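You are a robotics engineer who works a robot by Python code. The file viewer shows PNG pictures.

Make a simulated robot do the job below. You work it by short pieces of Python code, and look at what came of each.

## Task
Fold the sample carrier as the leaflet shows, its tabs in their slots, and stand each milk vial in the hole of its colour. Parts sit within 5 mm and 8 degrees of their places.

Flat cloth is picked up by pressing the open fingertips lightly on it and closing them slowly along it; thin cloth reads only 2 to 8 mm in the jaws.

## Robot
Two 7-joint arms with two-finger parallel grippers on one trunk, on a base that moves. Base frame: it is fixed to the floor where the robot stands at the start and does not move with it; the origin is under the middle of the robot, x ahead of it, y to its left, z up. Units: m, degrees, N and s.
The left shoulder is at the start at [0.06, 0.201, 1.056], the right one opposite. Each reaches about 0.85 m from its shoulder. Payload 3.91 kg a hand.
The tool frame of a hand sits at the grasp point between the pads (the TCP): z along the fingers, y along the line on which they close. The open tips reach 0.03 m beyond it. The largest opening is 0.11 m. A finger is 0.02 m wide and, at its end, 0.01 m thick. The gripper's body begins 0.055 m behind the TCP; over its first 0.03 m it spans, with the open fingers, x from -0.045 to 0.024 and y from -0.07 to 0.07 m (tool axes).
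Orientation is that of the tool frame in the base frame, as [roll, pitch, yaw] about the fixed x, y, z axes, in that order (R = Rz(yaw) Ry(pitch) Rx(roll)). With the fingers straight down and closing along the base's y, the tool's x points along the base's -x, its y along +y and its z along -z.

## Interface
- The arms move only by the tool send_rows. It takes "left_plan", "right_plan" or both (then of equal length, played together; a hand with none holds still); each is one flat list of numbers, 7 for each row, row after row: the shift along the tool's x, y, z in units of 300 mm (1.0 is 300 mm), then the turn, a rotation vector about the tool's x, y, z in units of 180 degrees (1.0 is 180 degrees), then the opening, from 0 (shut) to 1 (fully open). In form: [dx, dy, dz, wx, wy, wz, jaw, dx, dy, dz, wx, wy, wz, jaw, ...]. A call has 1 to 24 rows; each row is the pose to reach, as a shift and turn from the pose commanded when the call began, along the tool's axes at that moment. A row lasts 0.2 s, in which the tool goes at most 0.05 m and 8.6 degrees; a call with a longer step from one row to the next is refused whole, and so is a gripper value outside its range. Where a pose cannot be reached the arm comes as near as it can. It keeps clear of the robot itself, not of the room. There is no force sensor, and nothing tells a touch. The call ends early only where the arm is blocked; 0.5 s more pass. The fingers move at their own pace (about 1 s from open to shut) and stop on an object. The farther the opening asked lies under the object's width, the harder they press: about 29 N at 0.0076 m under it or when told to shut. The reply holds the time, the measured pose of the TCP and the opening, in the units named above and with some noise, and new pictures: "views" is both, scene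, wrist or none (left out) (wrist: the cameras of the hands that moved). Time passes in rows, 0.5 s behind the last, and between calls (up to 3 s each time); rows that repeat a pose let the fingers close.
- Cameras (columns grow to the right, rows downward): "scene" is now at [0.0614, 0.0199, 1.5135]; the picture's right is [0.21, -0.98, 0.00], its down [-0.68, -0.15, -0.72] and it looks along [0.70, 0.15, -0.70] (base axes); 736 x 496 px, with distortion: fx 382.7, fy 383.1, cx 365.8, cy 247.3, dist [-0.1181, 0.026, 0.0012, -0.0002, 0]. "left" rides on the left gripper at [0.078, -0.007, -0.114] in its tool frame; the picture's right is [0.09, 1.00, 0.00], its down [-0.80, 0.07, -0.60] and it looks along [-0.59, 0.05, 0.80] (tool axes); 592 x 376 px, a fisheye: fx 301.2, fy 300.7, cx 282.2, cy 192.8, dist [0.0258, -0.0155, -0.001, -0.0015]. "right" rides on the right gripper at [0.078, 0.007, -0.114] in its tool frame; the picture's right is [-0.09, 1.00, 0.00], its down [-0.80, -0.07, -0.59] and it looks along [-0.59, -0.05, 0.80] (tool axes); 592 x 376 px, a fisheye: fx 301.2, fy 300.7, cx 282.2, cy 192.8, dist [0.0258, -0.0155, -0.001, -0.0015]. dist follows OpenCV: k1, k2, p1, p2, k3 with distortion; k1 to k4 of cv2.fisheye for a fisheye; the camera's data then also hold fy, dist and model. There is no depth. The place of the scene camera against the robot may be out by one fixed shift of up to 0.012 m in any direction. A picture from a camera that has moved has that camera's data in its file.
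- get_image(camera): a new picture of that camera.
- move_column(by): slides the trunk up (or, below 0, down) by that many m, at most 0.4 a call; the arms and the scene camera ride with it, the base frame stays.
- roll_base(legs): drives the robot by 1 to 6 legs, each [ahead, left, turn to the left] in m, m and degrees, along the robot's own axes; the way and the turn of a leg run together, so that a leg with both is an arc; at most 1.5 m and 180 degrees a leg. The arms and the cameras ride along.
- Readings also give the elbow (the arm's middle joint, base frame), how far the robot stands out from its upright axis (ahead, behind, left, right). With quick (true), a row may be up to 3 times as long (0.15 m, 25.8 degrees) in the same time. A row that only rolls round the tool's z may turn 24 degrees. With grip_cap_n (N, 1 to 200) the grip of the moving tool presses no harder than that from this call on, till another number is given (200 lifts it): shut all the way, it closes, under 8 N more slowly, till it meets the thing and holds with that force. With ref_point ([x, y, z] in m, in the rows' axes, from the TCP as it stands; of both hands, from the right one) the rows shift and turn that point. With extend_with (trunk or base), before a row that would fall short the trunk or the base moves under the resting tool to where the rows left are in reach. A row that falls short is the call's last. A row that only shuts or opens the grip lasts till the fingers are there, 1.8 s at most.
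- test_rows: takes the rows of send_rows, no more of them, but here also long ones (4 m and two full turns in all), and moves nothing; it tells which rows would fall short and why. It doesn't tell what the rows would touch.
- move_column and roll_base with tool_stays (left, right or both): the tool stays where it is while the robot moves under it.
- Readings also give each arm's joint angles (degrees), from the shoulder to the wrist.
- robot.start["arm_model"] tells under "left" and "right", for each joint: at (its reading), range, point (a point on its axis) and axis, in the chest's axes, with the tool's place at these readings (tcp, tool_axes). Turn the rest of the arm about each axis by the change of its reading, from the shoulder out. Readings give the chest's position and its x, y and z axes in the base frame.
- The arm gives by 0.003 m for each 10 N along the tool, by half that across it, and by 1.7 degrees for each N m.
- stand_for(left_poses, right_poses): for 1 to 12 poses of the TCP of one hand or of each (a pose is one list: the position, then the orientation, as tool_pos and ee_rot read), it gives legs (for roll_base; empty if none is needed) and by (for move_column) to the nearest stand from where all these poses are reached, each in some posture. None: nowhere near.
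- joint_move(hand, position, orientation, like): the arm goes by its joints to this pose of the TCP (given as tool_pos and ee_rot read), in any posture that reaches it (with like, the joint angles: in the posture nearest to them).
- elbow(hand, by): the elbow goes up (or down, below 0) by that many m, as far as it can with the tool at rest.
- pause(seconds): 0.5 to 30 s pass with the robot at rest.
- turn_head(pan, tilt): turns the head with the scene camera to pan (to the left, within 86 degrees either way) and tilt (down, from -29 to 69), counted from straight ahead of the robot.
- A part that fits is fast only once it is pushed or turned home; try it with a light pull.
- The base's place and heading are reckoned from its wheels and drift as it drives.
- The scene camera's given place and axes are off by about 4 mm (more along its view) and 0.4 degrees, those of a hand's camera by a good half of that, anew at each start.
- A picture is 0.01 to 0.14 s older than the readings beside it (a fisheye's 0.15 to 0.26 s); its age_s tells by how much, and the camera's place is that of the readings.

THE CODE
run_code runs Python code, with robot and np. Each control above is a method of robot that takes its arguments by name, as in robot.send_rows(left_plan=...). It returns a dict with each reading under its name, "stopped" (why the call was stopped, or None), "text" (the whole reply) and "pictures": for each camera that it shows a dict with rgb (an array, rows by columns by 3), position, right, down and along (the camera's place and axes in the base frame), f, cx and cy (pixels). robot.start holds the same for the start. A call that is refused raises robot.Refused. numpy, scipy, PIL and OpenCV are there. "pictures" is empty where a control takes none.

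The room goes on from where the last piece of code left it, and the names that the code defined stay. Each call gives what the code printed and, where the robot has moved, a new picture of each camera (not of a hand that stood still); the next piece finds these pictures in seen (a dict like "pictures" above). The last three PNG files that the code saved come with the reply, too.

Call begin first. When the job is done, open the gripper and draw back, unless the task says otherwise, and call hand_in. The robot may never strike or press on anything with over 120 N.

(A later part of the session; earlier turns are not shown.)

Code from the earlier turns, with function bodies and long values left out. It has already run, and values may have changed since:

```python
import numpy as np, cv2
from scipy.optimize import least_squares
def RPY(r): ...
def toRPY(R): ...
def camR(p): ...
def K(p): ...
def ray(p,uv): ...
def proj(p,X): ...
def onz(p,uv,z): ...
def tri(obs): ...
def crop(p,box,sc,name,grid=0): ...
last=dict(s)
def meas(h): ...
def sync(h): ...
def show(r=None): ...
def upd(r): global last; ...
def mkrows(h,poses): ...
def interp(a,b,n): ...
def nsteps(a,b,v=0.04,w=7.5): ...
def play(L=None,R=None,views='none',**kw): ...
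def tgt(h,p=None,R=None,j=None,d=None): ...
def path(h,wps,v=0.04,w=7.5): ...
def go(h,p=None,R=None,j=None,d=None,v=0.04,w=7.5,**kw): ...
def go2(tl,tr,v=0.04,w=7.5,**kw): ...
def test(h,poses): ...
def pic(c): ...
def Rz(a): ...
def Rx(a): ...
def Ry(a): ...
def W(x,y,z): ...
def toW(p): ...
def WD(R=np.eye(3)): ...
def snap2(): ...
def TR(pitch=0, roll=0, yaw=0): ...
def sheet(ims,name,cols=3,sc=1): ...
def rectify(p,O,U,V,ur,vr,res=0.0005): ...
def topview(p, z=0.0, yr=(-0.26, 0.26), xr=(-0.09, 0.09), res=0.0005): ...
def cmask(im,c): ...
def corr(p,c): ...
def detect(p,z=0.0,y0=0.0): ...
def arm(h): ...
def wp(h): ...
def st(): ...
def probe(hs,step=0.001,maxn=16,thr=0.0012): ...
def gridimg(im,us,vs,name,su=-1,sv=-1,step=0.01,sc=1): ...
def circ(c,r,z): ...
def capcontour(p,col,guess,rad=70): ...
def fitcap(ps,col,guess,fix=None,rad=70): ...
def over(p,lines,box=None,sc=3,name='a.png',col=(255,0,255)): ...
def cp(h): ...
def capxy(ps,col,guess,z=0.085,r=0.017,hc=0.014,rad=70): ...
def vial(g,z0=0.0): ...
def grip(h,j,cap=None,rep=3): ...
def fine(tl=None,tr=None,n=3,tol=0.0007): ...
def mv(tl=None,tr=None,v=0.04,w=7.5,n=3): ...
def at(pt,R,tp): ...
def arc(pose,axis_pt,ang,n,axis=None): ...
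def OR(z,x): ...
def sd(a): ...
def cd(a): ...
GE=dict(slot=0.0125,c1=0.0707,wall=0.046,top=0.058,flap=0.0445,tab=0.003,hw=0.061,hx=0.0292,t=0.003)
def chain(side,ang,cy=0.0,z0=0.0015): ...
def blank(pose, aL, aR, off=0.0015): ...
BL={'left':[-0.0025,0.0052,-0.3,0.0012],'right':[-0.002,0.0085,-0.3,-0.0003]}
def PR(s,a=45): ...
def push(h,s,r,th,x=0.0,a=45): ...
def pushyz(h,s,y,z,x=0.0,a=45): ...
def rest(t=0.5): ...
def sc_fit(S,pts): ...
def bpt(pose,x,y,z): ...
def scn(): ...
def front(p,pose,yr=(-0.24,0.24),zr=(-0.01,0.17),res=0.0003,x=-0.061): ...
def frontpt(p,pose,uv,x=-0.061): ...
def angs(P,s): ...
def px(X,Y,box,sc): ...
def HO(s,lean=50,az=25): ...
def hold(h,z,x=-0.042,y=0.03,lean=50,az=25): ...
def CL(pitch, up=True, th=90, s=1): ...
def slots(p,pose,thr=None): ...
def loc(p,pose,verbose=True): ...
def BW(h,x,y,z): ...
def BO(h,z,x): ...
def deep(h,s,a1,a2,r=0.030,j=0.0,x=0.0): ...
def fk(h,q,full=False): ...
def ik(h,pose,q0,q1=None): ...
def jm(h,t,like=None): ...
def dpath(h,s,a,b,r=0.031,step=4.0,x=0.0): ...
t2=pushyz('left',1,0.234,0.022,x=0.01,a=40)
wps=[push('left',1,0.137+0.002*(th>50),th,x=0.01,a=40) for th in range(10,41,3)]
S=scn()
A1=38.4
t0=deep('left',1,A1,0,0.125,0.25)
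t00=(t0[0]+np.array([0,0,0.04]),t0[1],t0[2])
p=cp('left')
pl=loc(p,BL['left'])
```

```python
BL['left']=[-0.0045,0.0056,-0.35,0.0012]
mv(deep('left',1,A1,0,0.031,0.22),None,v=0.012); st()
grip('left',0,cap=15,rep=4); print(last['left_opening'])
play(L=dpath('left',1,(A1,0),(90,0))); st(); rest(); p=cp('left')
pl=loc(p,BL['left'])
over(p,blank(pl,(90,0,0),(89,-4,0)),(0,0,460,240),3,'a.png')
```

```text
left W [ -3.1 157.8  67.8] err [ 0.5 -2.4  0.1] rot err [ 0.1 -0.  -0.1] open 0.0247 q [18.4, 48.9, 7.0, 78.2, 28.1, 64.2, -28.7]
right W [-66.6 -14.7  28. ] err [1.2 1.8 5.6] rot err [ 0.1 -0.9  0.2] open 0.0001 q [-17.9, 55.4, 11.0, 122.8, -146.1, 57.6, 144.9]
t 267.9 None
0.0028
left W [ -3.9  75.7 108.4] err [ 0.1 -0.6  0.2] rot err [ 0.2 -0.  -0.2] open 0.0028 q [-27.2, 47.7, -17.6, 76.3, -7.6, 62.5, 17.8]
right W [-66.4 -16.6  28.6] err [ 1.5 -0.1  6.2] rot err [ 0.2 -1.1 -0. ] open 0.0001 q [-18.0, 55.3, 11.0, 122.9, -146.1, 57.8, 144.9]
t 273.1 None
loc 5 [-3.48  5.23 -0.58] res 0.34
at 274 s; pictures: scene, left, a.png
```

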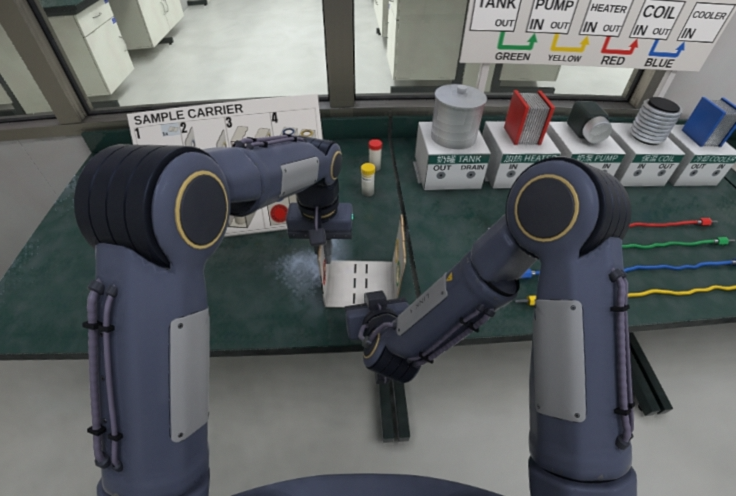

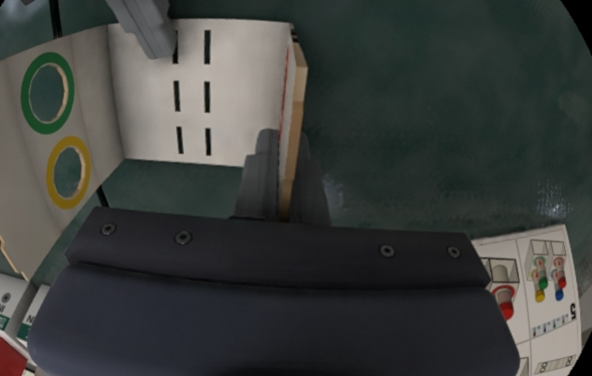

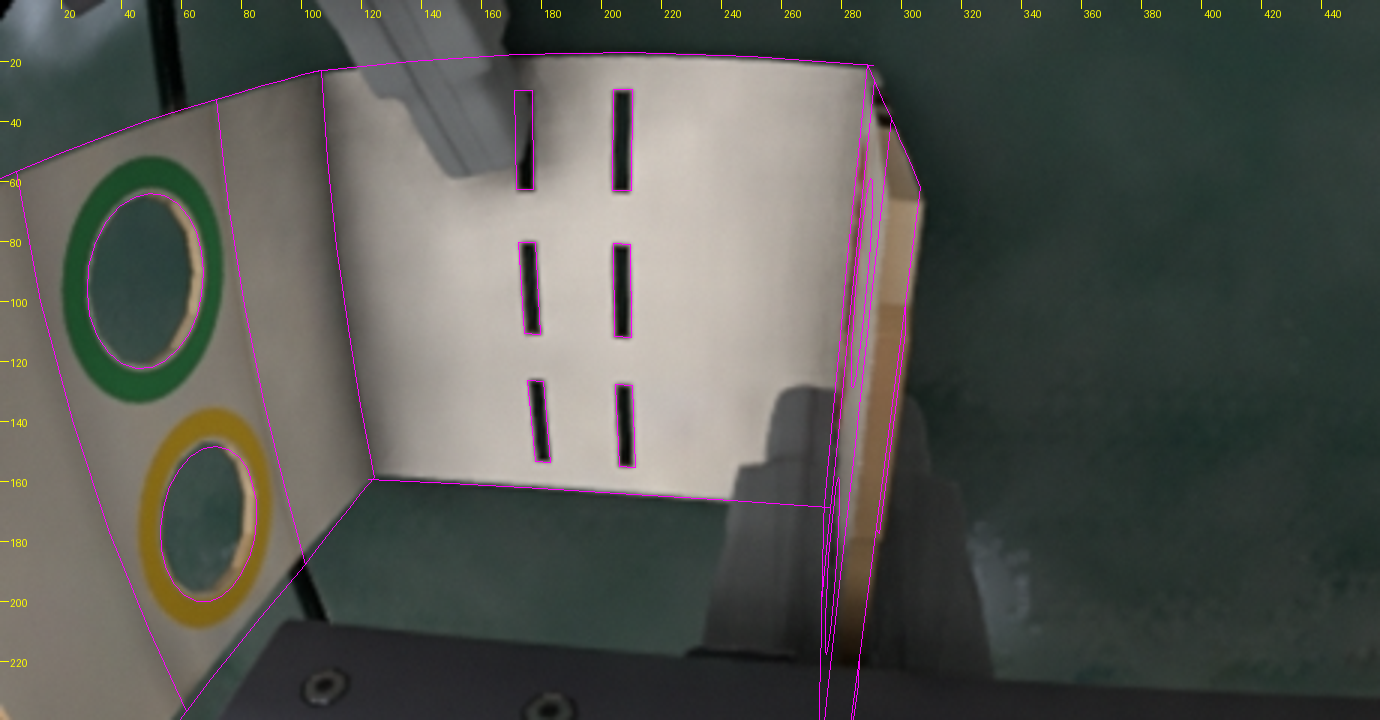

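```python
play(L=dpath('left',1,(90,0),(128,-26))); st(); rest(); p1=cp('left'); S=scn()
play(L=dpath('left',1,(128,-26),(90,15))+dpath('left',1,(90,15),(90,0)))
grip('left',0.55,rep=4); rest(1.0); p=cp('left'); st()
pl=loc(p,BL['left'])
over(p1,blank(pl,(128,-26,0),(89,-4,0)),(0,0,460,240),3,'a.png')
over(p,blank(pl,(90,0,0),(89,-4,0)),(0,0,460,240),3,'b.png')
```

```text
left W [-5.  36.1 98.6] err [-0.7  0.8  1.5] rot err [ 0.5 -0.2 -0.3] open 0.003 q [-36.2, 56.1, -21.6, 70.1, -13.3, 68.7, 27.3]
right W [-66.6 -15.4  27. ] err [1.2 1.1 4.6] rot err [ 0.2 -1.   0.2] open 0.0001 q [-18.0, 55.4, 11.0, 122.9, -146.0, 57.7, 144.8]
t 275.9 None
left W [ -3.3  75.4 107.7] err [ 0.8 -0.9 -0.5] rot err [0.  0.1 0.1] open 0.0605 q [-26.9, 47.9, -17.3, 76.1, -7.4, 62.7, 18.1]
right W [-66.6 -15.4  26.9] err [1.2 1.1 4.5] rot err [ 0.2 -1.   0.2] open 0.0001 q [-18.0, 55.4, 11.0, 122.8, -146.0, 57.6, 144.8]
t 282.4 None
loc 4 [-4.57  0.92 -0.5 ] res 0.74
at 282 s; pictures: scene, left, a.png, b.png
```

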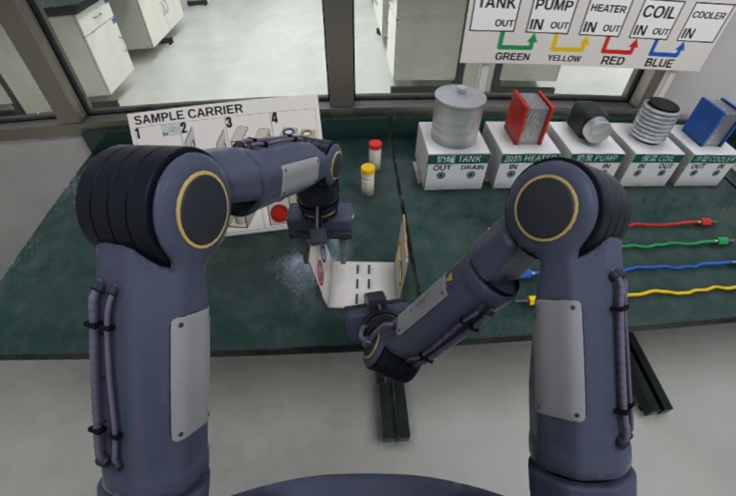

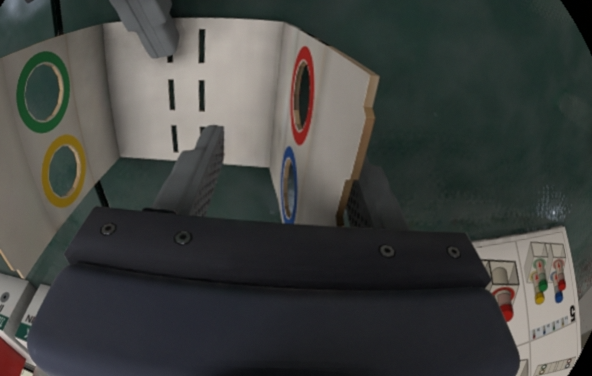

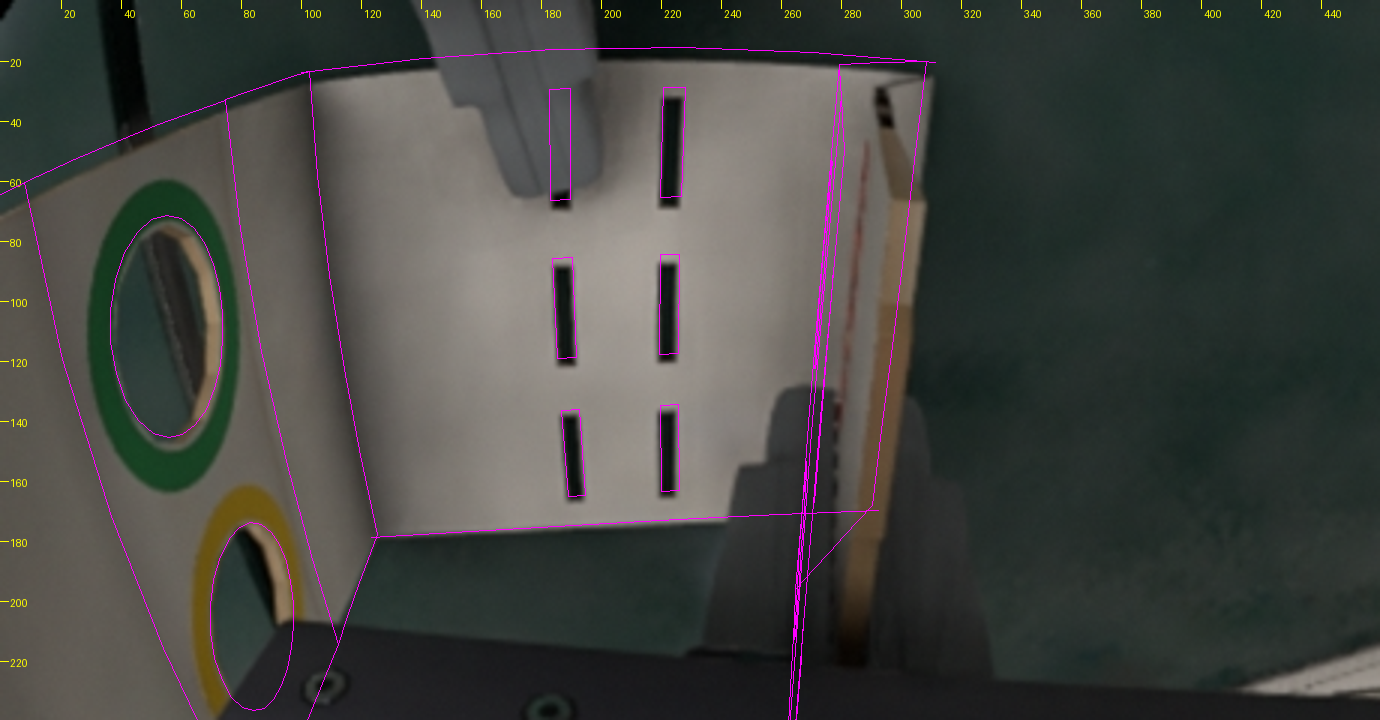

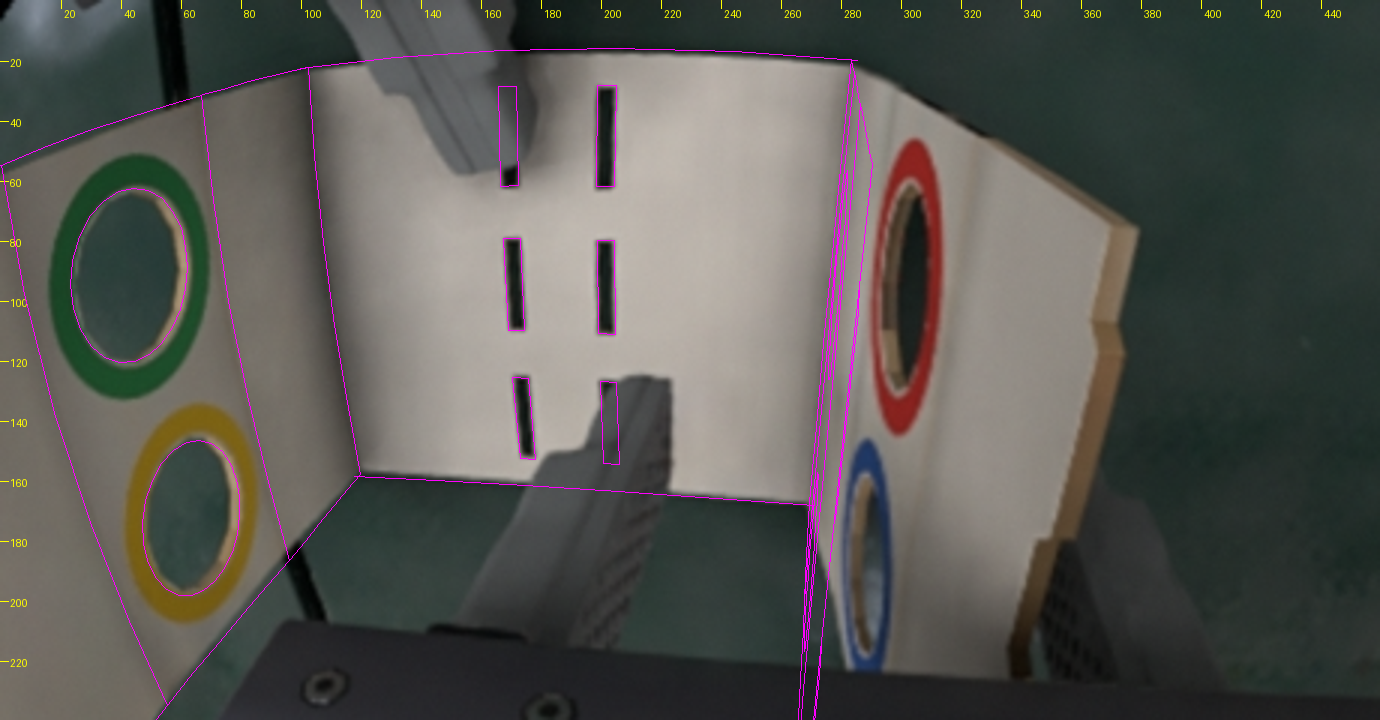

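```python
BL['left']=pl
P=frontpt(p,pl,[px(*a,(0,0),3) for a in[(855,62),(903,88),(992,137),(1124,228)]]); print(np.round(P*1000,1),angs(P,1))
P=frontpt(p1,pl,[px(*a,(0,0),3) for a in[(932,72),(880,88),(886,125),(908,200)]]); print(np.round(P*1000,1),angs(P,1))
over(p,blank(pl,(82,-4,0),(89,-4,0)),(200,0,440,240),4,'a.png')
```

```text
[[ 69.9   9.1]
 [ 76.8  69.1]
 [ 83.2 120.7]
 [ 86.5 160.5]] (array([83.5, -0.6,  2.4]), array([60.4, 52. , 39.9]))
[[ 59.5  34.2]
 [ 37.5  78.7]
 [ 27.6 119. ]
 [ 19.7 154. ]] (array([116.3, -12.5,  -1. ]), array([49.7, 41.5, 35.9]))
at 282 s; pictures: a.png
```

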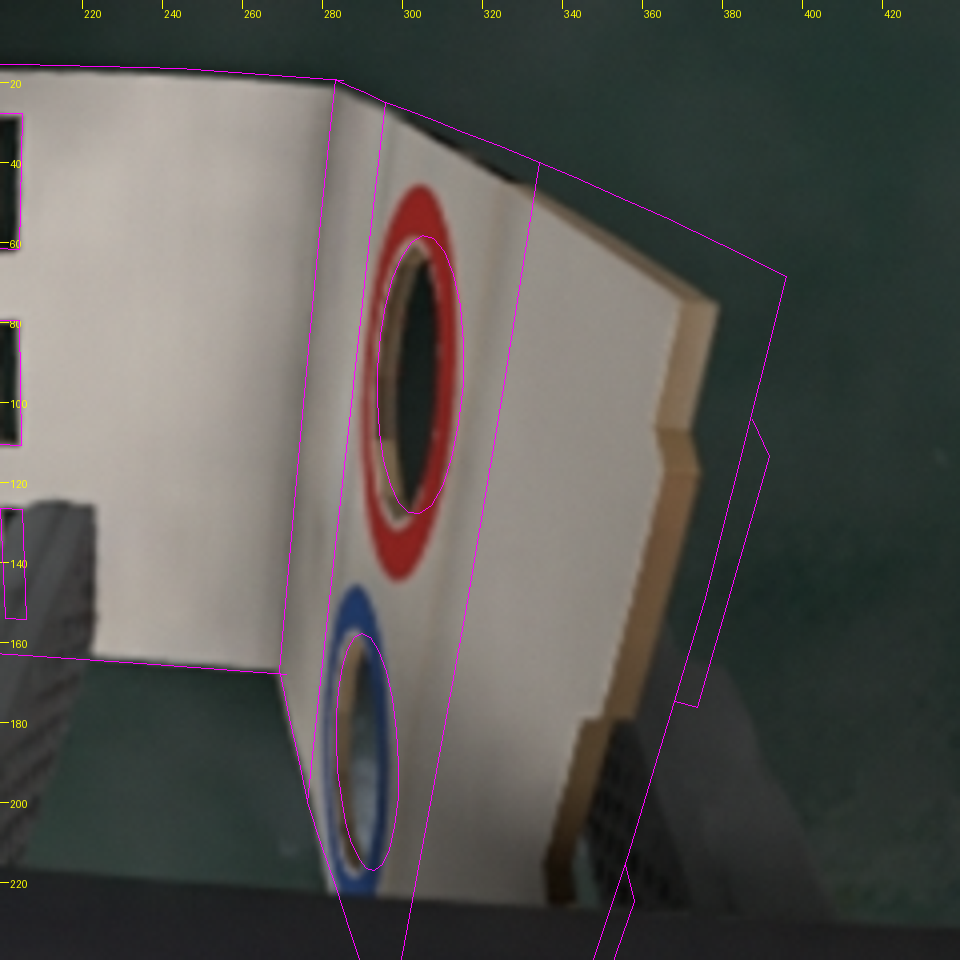

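```python
mv(deep('left',1,82,-2,0.031,0.4),None,v=0.01)
grip('left',0,cap=8,rep=5); print(last['left_opening'])
seq=dpath('left',1,(82,-2),(128,-24))
n=len(seq); seq=[(a+np.array([0,0,-0.0025*(i+1)/n]),b,c) for i,(a,b,c) in enumerate(seq)]
play(L=seq); st(); rest(); p1=cp('left'); pl=loc(p1,BL['left'])
over(p1,blank(pl,(128,-24,0),(89,-4,0)),(0,0,460,240),3,'a.png')
q=cp('right'); over(q,blank([BL['right'][0],BL['right'][1]-0.003,BL['right'][2],BL['right'][3]],(128,-24,0),(89,-4,0)),(150,100,480,250),4,'b.png')
```

```text
0.0025
left W [-3.7 28.6 98.4] err [0.7 0.  4.3] rot err [ 0.4 -0.2  0.2] open 0.0025 q [-37.0, 57.8, -21.9, 68.1, -14.0, 70.4, 28.7]
right W [-66.6 -15.7  26.9] err [1.2 0.8 4.5] rot err [ 0.2 -0.9  0.1] open 0.0001 q [-18.0, 55.4, 11.0, 122.8, -146.1, 57.6, 144.8]
t 292.3 None
loc 5 [-3.53 -0.58 -0.22] res 0.59
at 293 s; pictures: scene, left, a.png, b.png
```

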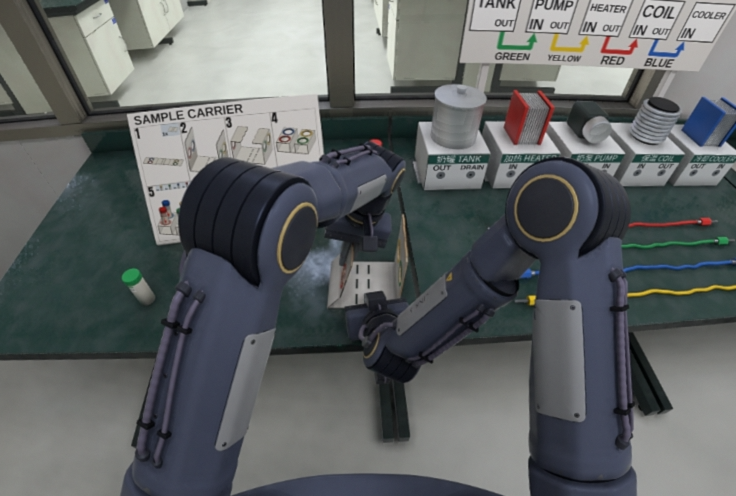

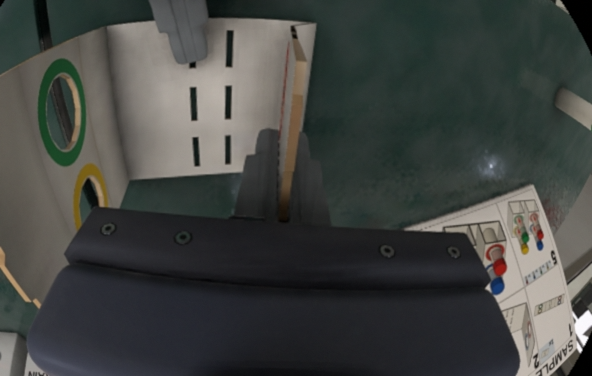

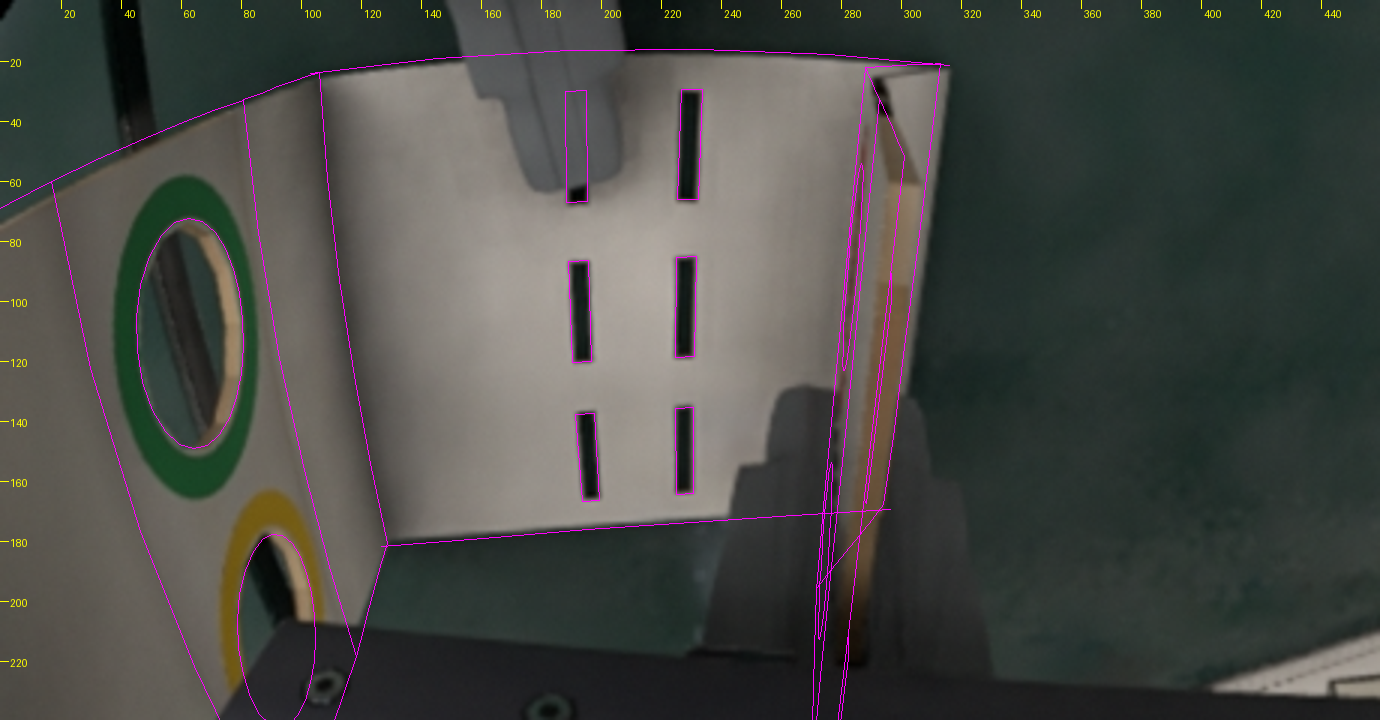

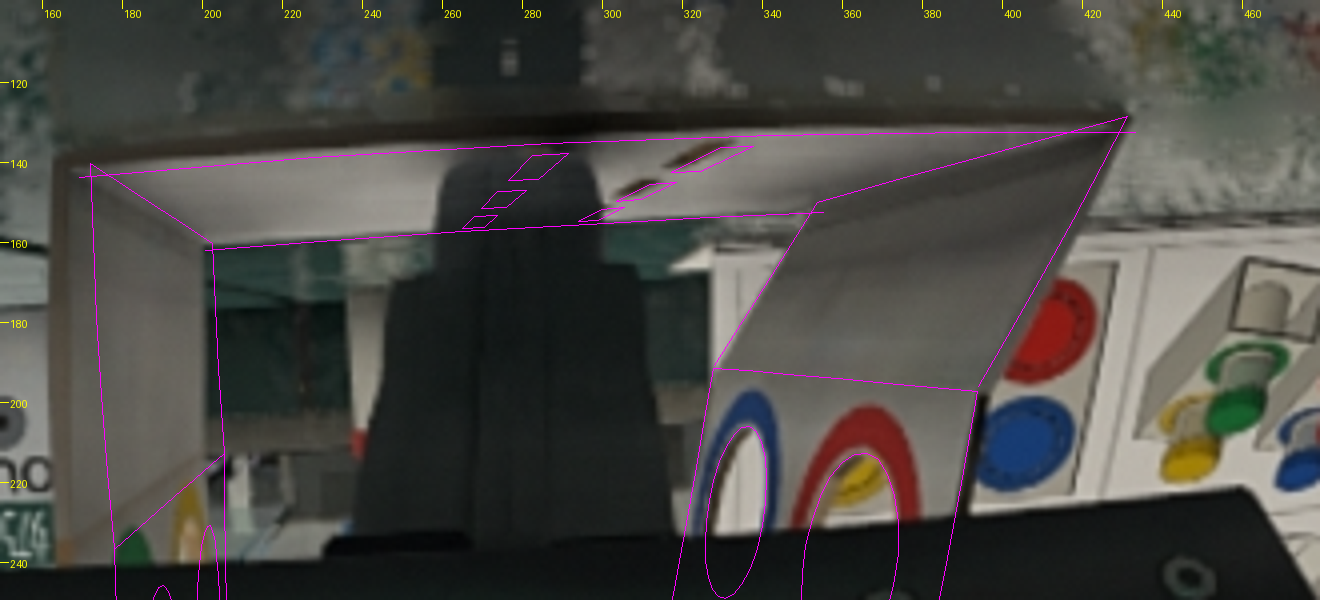

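```python
BL['left']=[pl[0],0.0000,-0.35,0.0012]
play(L=dpath('left',1,(128,-24),(129,-25)))
play(L=dpath('left',1,(129,-25),(90,15))+dpath('left',1,(90,15),(90,0)))
grip('left',0.55,rep=4); sync('left'); go('left',d=[0,0,0.11],v=0.02)
go('right',d=[0,0,0.02],v=0.01)
mv(tgt('left',W(-0.02,0.22,0.24),TR(0,0,-10),0),hold('right',0.10,x=-0.12,y=0.0,lean=55,az=0),n=0); rest()
q=cp('right'); S=scn(); BL['right']=loc(q,BL['right']); BL['scene']=loc(S,BL['scene']); st()
gridimg(*front(q,BL['right'],yr=(-0.11,0.11),res=0.00018),'a.png')
over(q,blank(BL['right'],(90,0,0),(89,-4,0)),(130,0,430,250),4,'b.png')
```

```text
loc 6 [-8.49  3.23  0.32] res 1.03
loc 4 [-3.37  1.64 -0.11] res 0.04
left W [-21.9 224.2 241.7] err [-1.9  4.2  1.7] rot err [-0.1 -0.1 -0.2] open 0.0363 q [-18.3, 30.1, -19.5, 71.5, -10.5, 80.3, -7.3]
right W [-142.3    6.2  125.5] err [-0.2 -0.6  0.1] rot err [0.2 0.1 0.1] open 0.0001 q [-33.9, 40.1, 19.2, 128.2, -109.6, 63.2, 136.6]
t 302.7 None
at 303 s; pictures: scene, right, left, a.png, b.png
```

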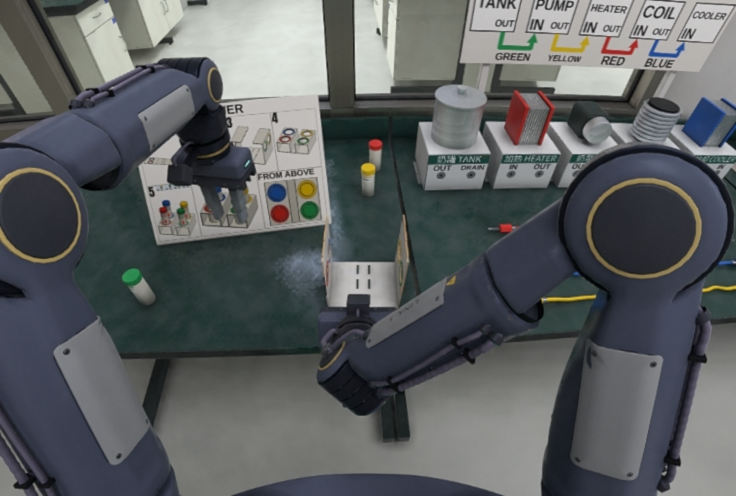

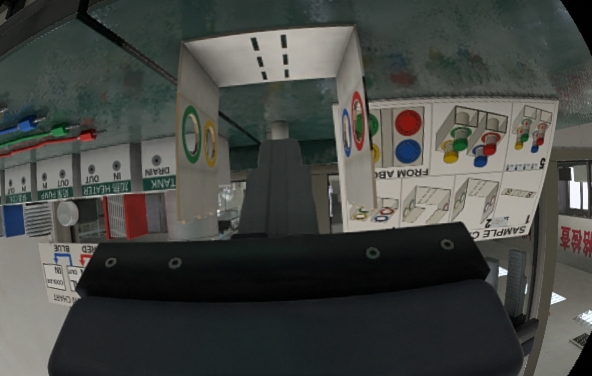

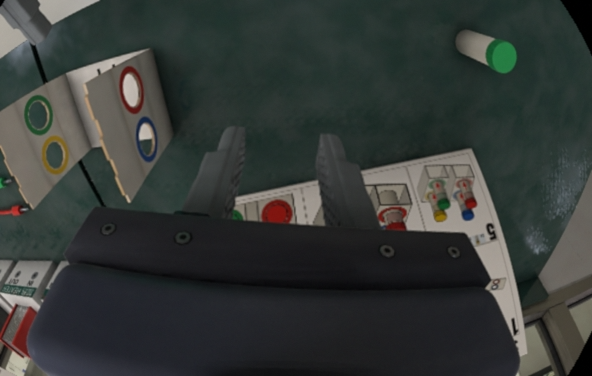

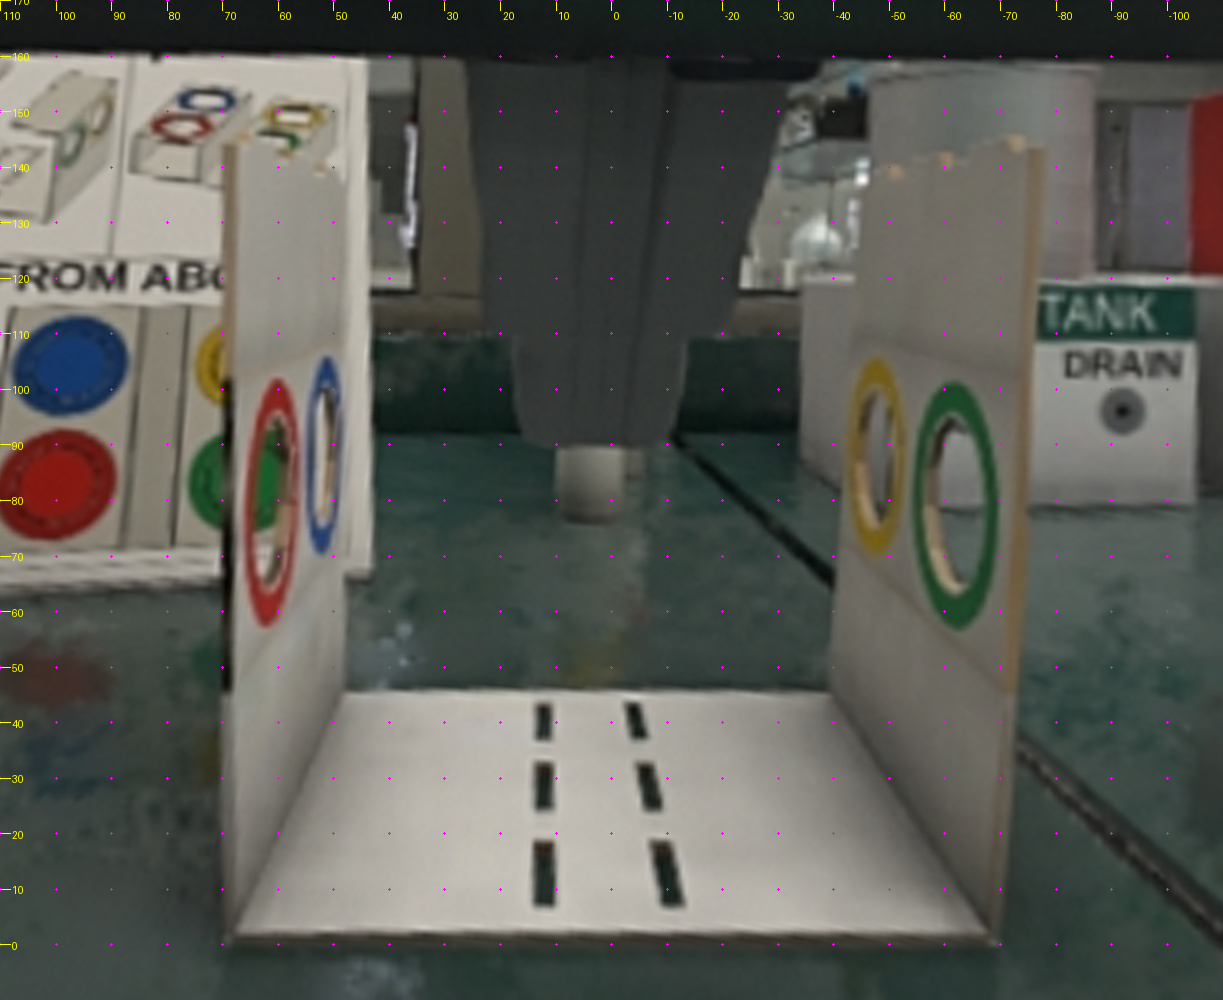

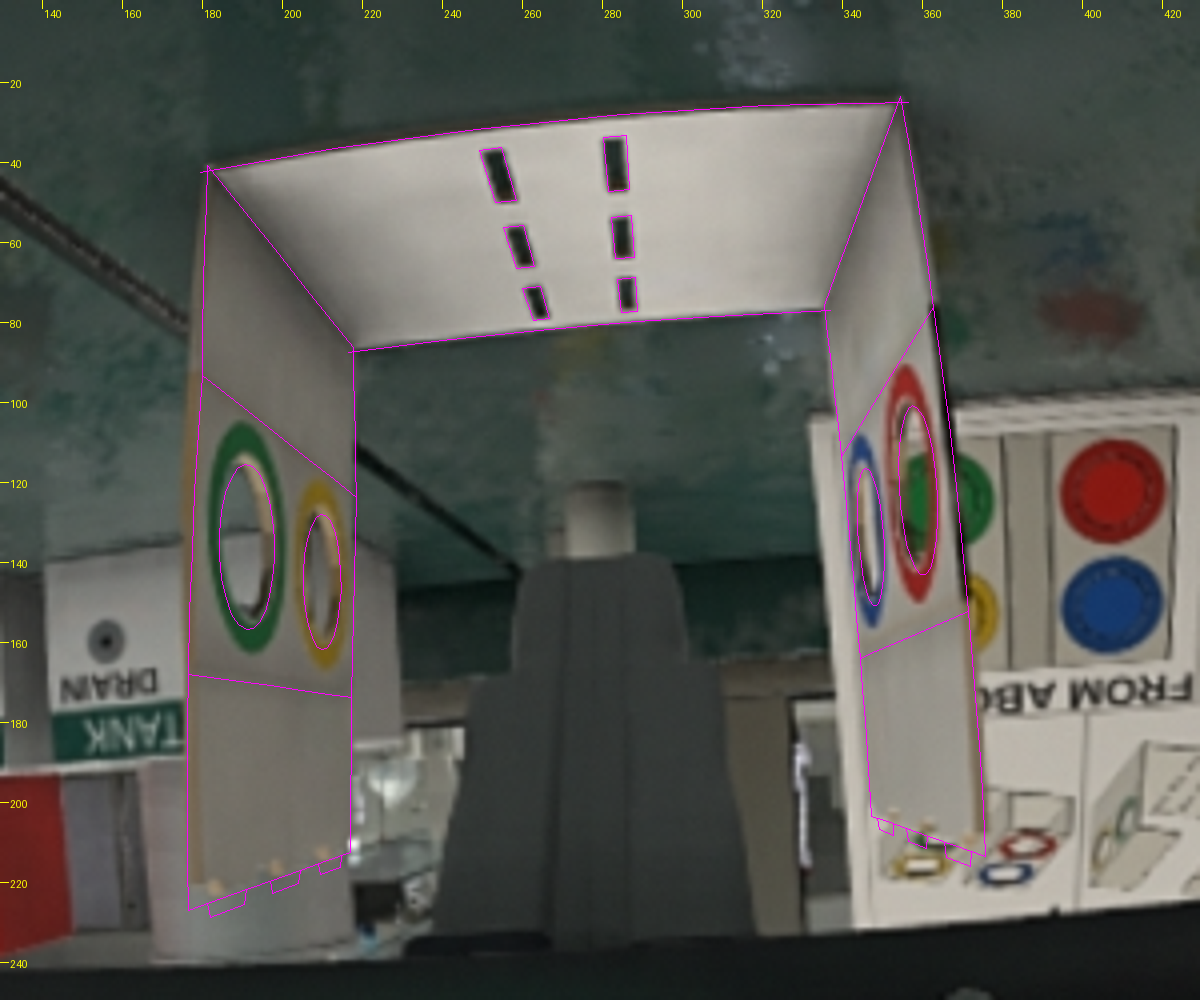

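```python
BL['right']=[-0.0045,0.0032,-0.1,-0.0003]; BL['left']=[-0.004,0.0003,-0.2,0.0012]
def clampP(h,s,r,a1=90,x=-0.043,lean=60,j=0.0):
    # tip centre on the straight wing / wall, r from crease 1; camera down
    d=np.array([0,s*cd(a1),sd(a1)]); z=np.array([sd(lean),0,0])-d*cd(lean)
    R=BO(h,z,-d); return (BW(h,x,s*GE['c1']+r*d[1],r*d[2])-R[:,2]*0.03,R,j)
c0=clampP('right',1,0.080,x=-0.085,j=0.3); c1=clampP('right',1,0.062,j=0.3)
print(test('right',[c0,c1]))
def tipush(h,s,hinge,th,a,rm,x=0.0,gap=0.0):
    # shut fingertip against the outer face of a panel (direction th) hinged at `hinge` (y,z); lean a outward
    d=np.array([s*cd(th),sd(th)]); n=np.array([s*sd(th),-cd(th)])
    z=np.array([-s*sd(a),-cd(a)]); xx=np.array([s*cd(a),-sd(a)])
    c=np.array(hinge)+rm*d+n*(0.0015+gap+0.01*abs(xx@n))
    R=BO(h,np.r_[0,z],np.r_[0,xx]); return (BW(h,x,*c)-R[:,2]*0.03,R,0)
def flapP(h,s,f,hinge,base=90,gap=0.0,x=0.0): return tipush(h,s,hinge,base+f,30-45*f/127,0.029,x,gap)
H3=(GE['c1'],0.104)
f0=flapP('left',1,0,H3,gap=0.025,x=0.005)
print(test('left',[f0]+[flapP('left',1,f,H3,x=0.005) for f in(0,40,80,127)]))
mv((f0[0]+np.array([0,0,0.04]),f0[1],0),None,n=0); mv(f0,c0,v=0.02); st(); rest(); q=cp('right')
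pr=loc(q,BL['right'])
over(q,blank(pr,(90,0,0),(87,0,0)),(60,0,400,250),4,'a.png')
```

```text
every row is in reach
every row is in reach
left W [  0.8 121.  160.3] err [-0.6 -0.2  0.1] rot err [0.  0.  0.2] open 0.0009 q [3.4, 38.0, 8.4, 76.9, 5.3, 64.9, -89.0]
right W [-115.2   74.    94.9] err [ 0.1 -0.1  0.2] rot err [-0.  -0.1  0.1] open 0.0326 q [-39.3, 55.2, 16.6, 115.7, -114.4, 69.8, 140.6]
t 311.0 None
loc 6 [-7.55  3.5   0.38] res 0.56
at 312 s; pictures: scene, right, left, a.png
```

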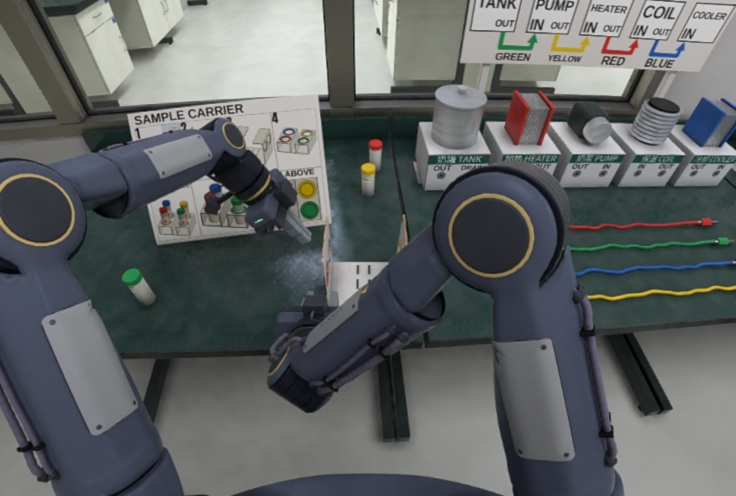

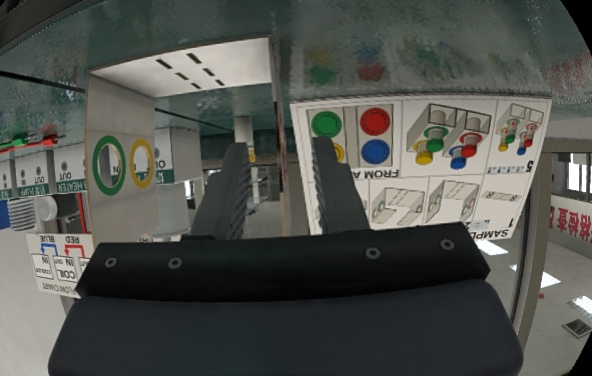

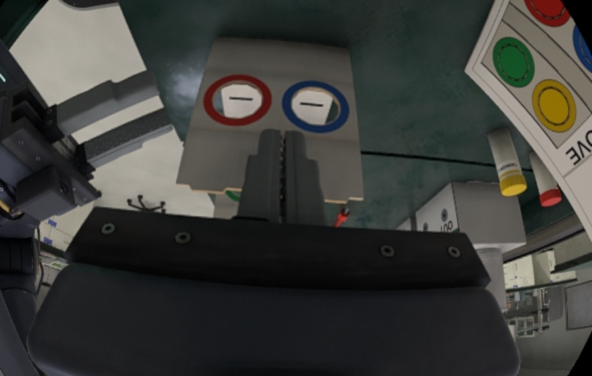

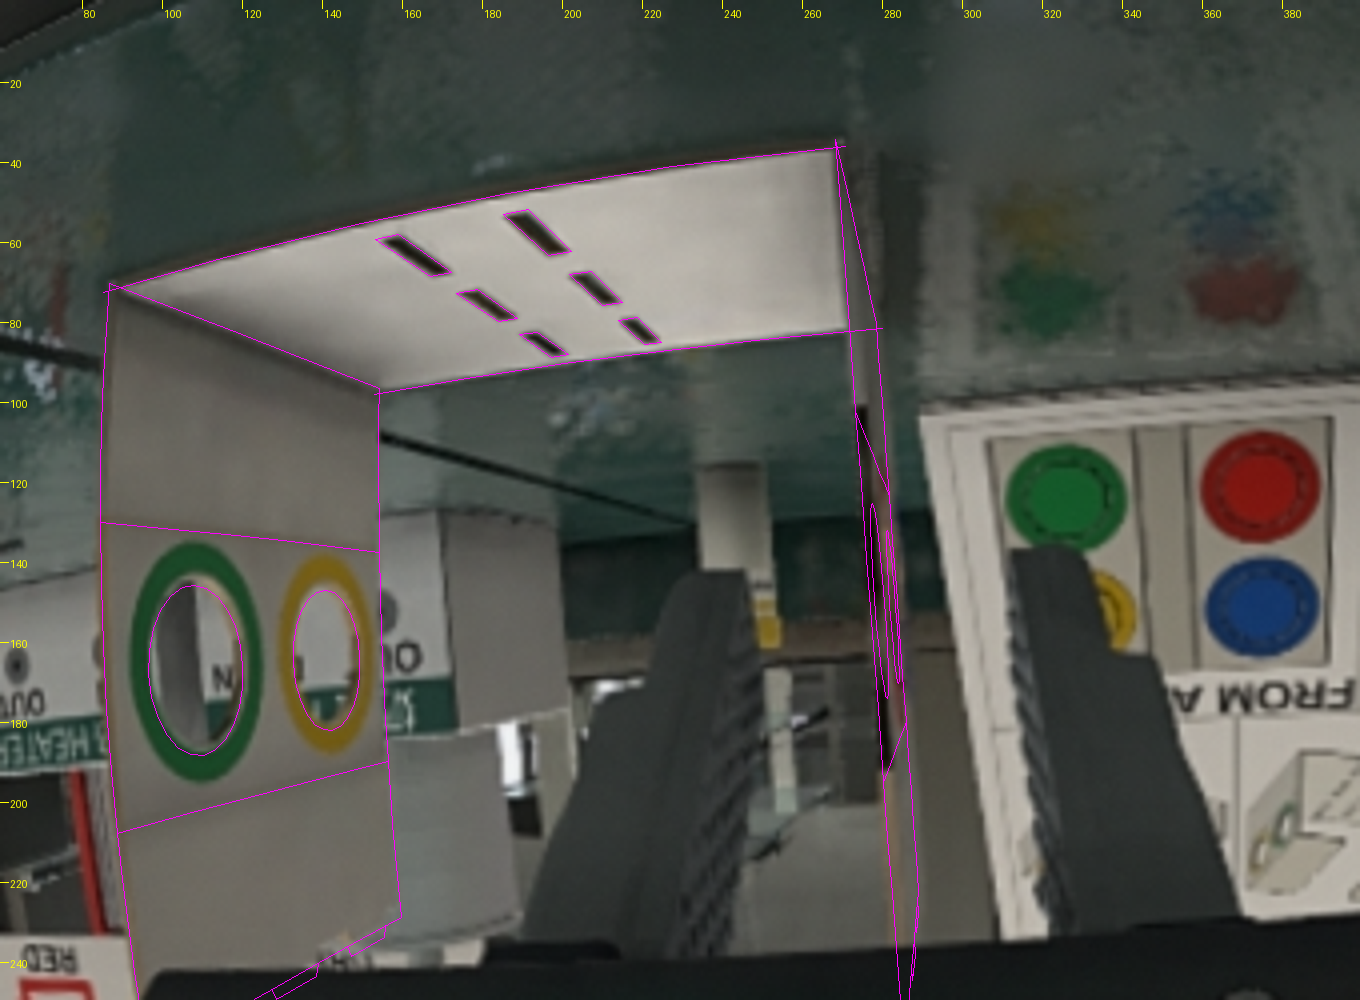

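```python
BL['right']=[-0.0055,0.0035,0.0,-0.0003]
c1=clampP('right',1,0.062,j=0.25)
mv(None,c1,v=0.012); grip('right',0,cap=25,rep=4); st()
sync('left')
play(L=path('left',[flapP('left',1,0,H3,gap=0.003,x=0.005)],v=0.008)+[flapP('left',1,f,H3,x=0.005) for f in range(0,91,5)]); st(); rest()
q=cp('right'); p=cp('left')
over(q,blank(BL['right'],(90,0,90),(87,0,0)),(60,60,400,260),4,'a.png')
over(p,blank(BL['left'],(90,0,90),(87,0,0)),(100,0,480,240),3.5,'b.png')
```

```text
left W [  0.8 121.1 160.5] err [-0.6 -0.1  0.3] rot err [0.  0.  0.2] open 0.0009 q [3.4, 38.0, 8.4, 76.9, 5.3, 64.9, -89.0]
right W [-77.   76.6  76.3] err [-2.5  2.4 -0.4] rot err [ 0.1  0.2 -0.5] open 0.0023 q [-36.2, 58.8, 14.2, 109.8, -118.0, 66.2, 138.8]
t 316.5 None
left W [  0.7  40.6 135.4] err [-0.4 -0.4 -1.6] rot err [ 0.3 -0.  -0.2] open 0.0003 q [-24.3, 48.6, -4.6, 70.0, -18.4, 70.4, -61.9]
right W [-77.   75.9  76.3] err [-2.5  1.7 -0.4] rot err [-0.1  0.2 -0.6] open 0.0022 q [-36.2, 58.8, 14.2, 109.7, -117.8, 66.1, 138.5]
t 321.4 None
at 322 s; pictures: scene, right, left, a.png, b.png
```

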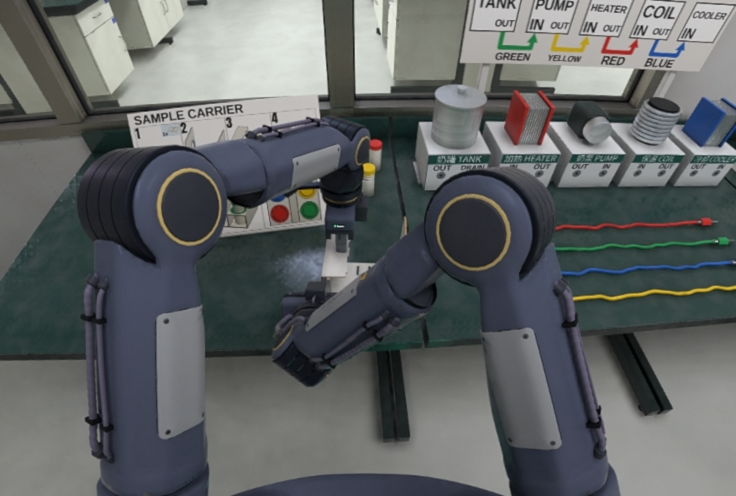

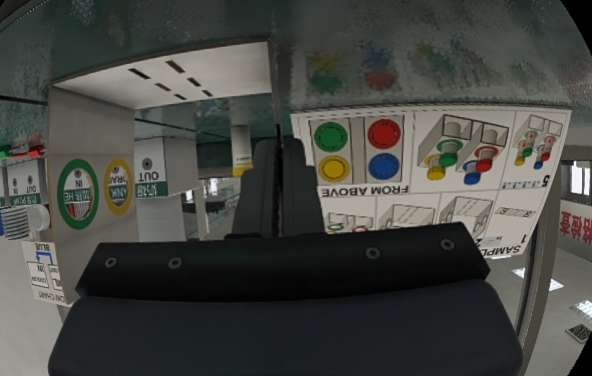

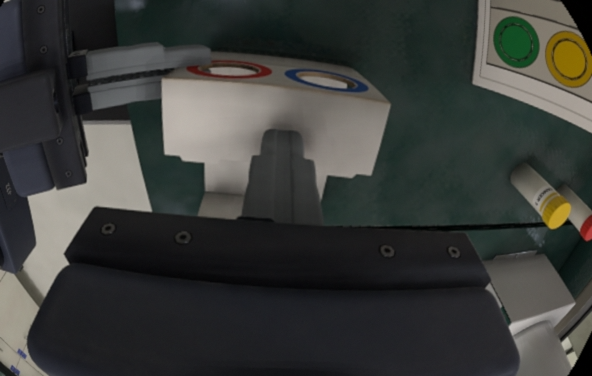

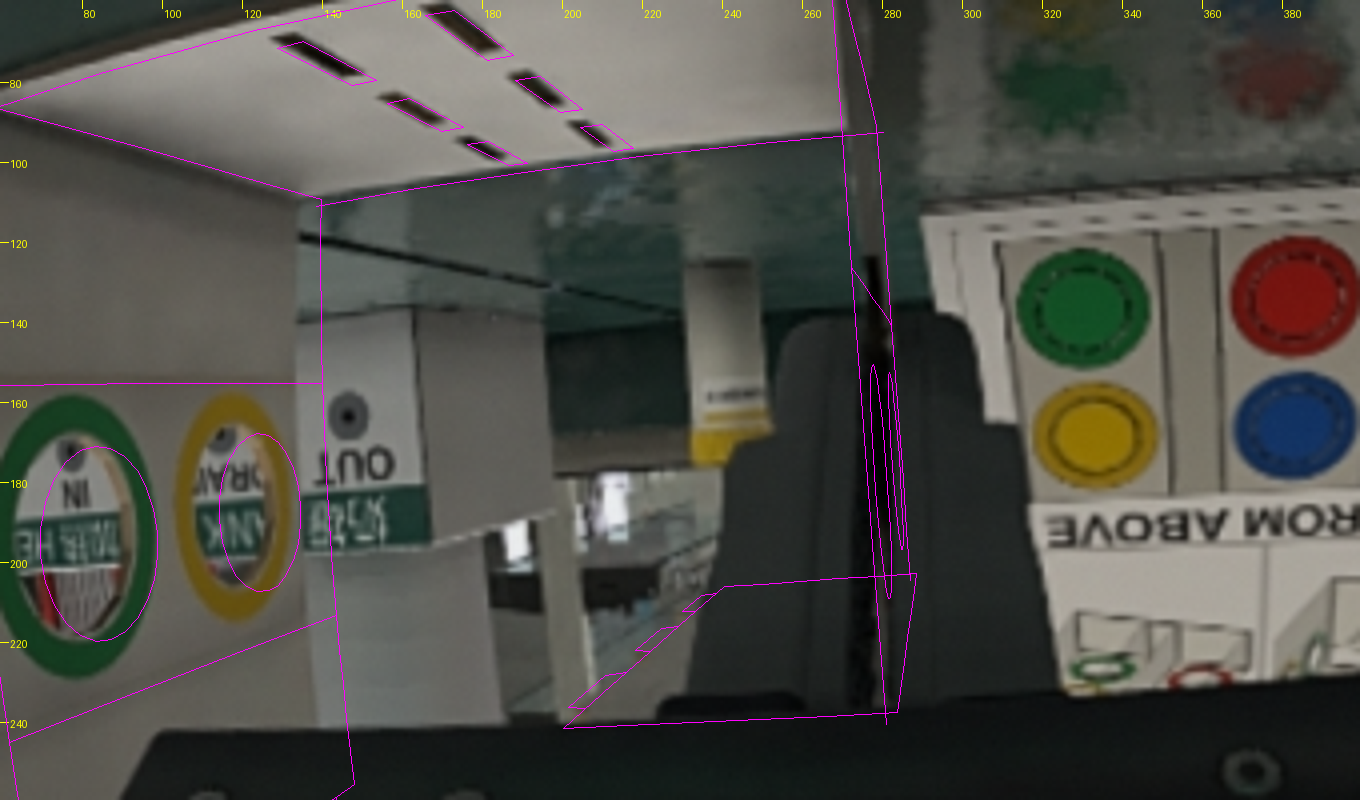

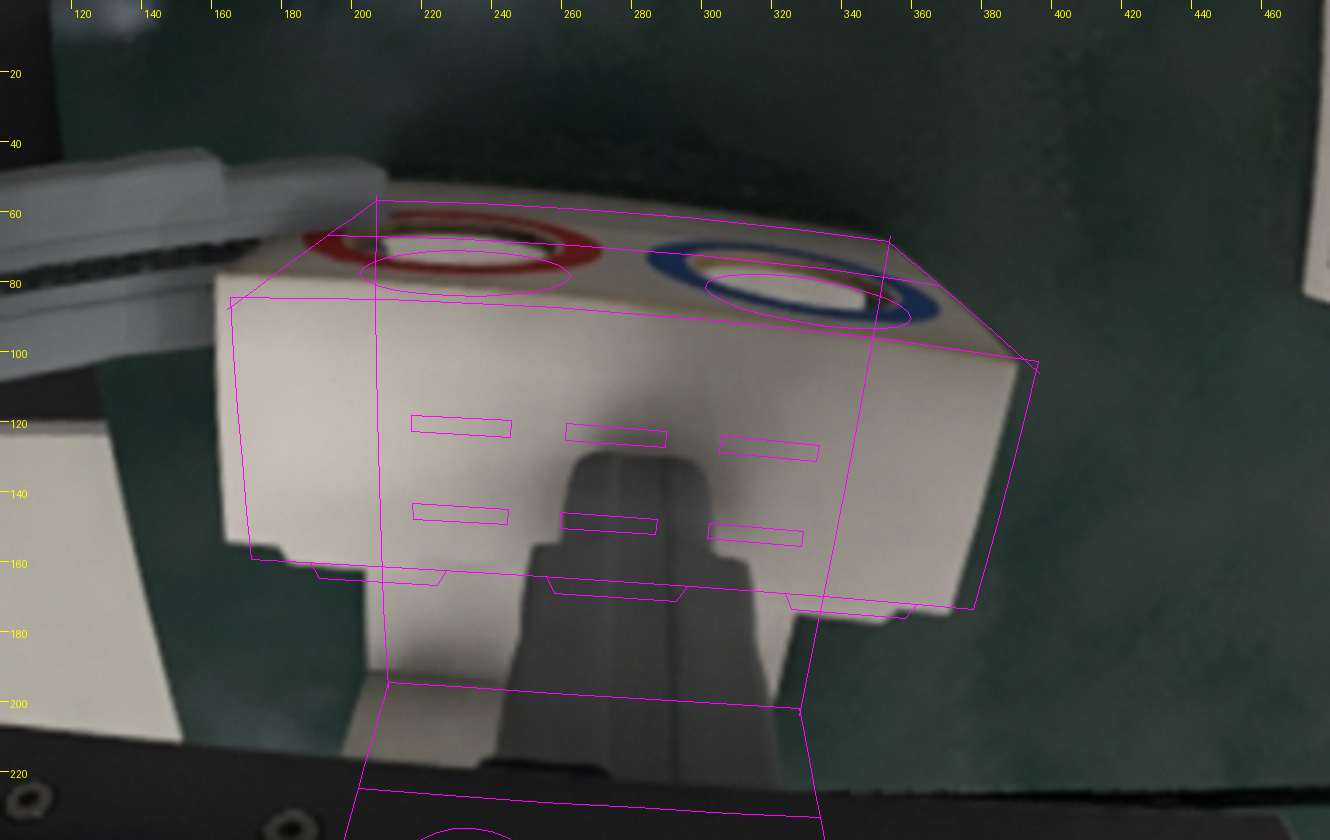

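```python
play(L=[flapP('left',1,f,H3,x=0.005) for f in list(range(94,125,4))+[125]]); st(); rest()
qq=cp('right')
play(L=[flapP('left',1,f,H3,x=0.005) for f in range(120,64,-8)])
go('left',d=[0,0,0.04],v=0.02)
grip('right',0.25,rep=3); sync('right')
play(R=path('right',[clampP('right',1,0.085,x=-0.09,j=0.25)],v=0.012))
VIEW=lambda h,y=0.0,z=0.10,x=-0.12: hold(h,z,x=x,y=y,lean=55,az=0)
mv(None,VIEW('right'),n=0); rest(); q=cp('right')
def pnp(p,pose,pts):
    # pts: list of (blank-frame xyz, pixel); returns camera corrected so that the blank is at `pose`
    f=lambda c: np.r_[np.concatenate([proj(corr(p,c),W(*bpt(pose,*w)))[0]-uv for w,uv in pts]),c[3:]/0.01*0.3]
    so=least_squares(f,np.zeros(6)); return corr(p,so.x),so.fun
pr=loc(q,BL['right'])
gridimg(*front(q,pr,yr=(-0.11,0.11),res=0.00018),'a.png')
over(qq,blank(BL['right'],(90,0,125),(87,0,0)),(60,60,400,260),4,'b.png')
```

```text
left W [  0.5  35.3 123.5] err [-0.7 -1.7  1.7] rot err [ 0.2 -0.4 -0.5] open 0.0003 q [-31.1, 54.4, -10.5, 66.7, -23.8, 75.2, -57.3]
right W [-76.2  76.1  76.4] err [-1.7  1.9 -0.3] rot err [-0.   0.2 -0.4] open 0.0024 q [-36.2, 58.7, 14.2, 109.8, -117.9, 66.0, 138.5]
t 324.0 None
loc 6 [-4.    4.29 -0.81] res 0.64
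at 332 s; pictures: scene, right, left, a.png, b.png
```

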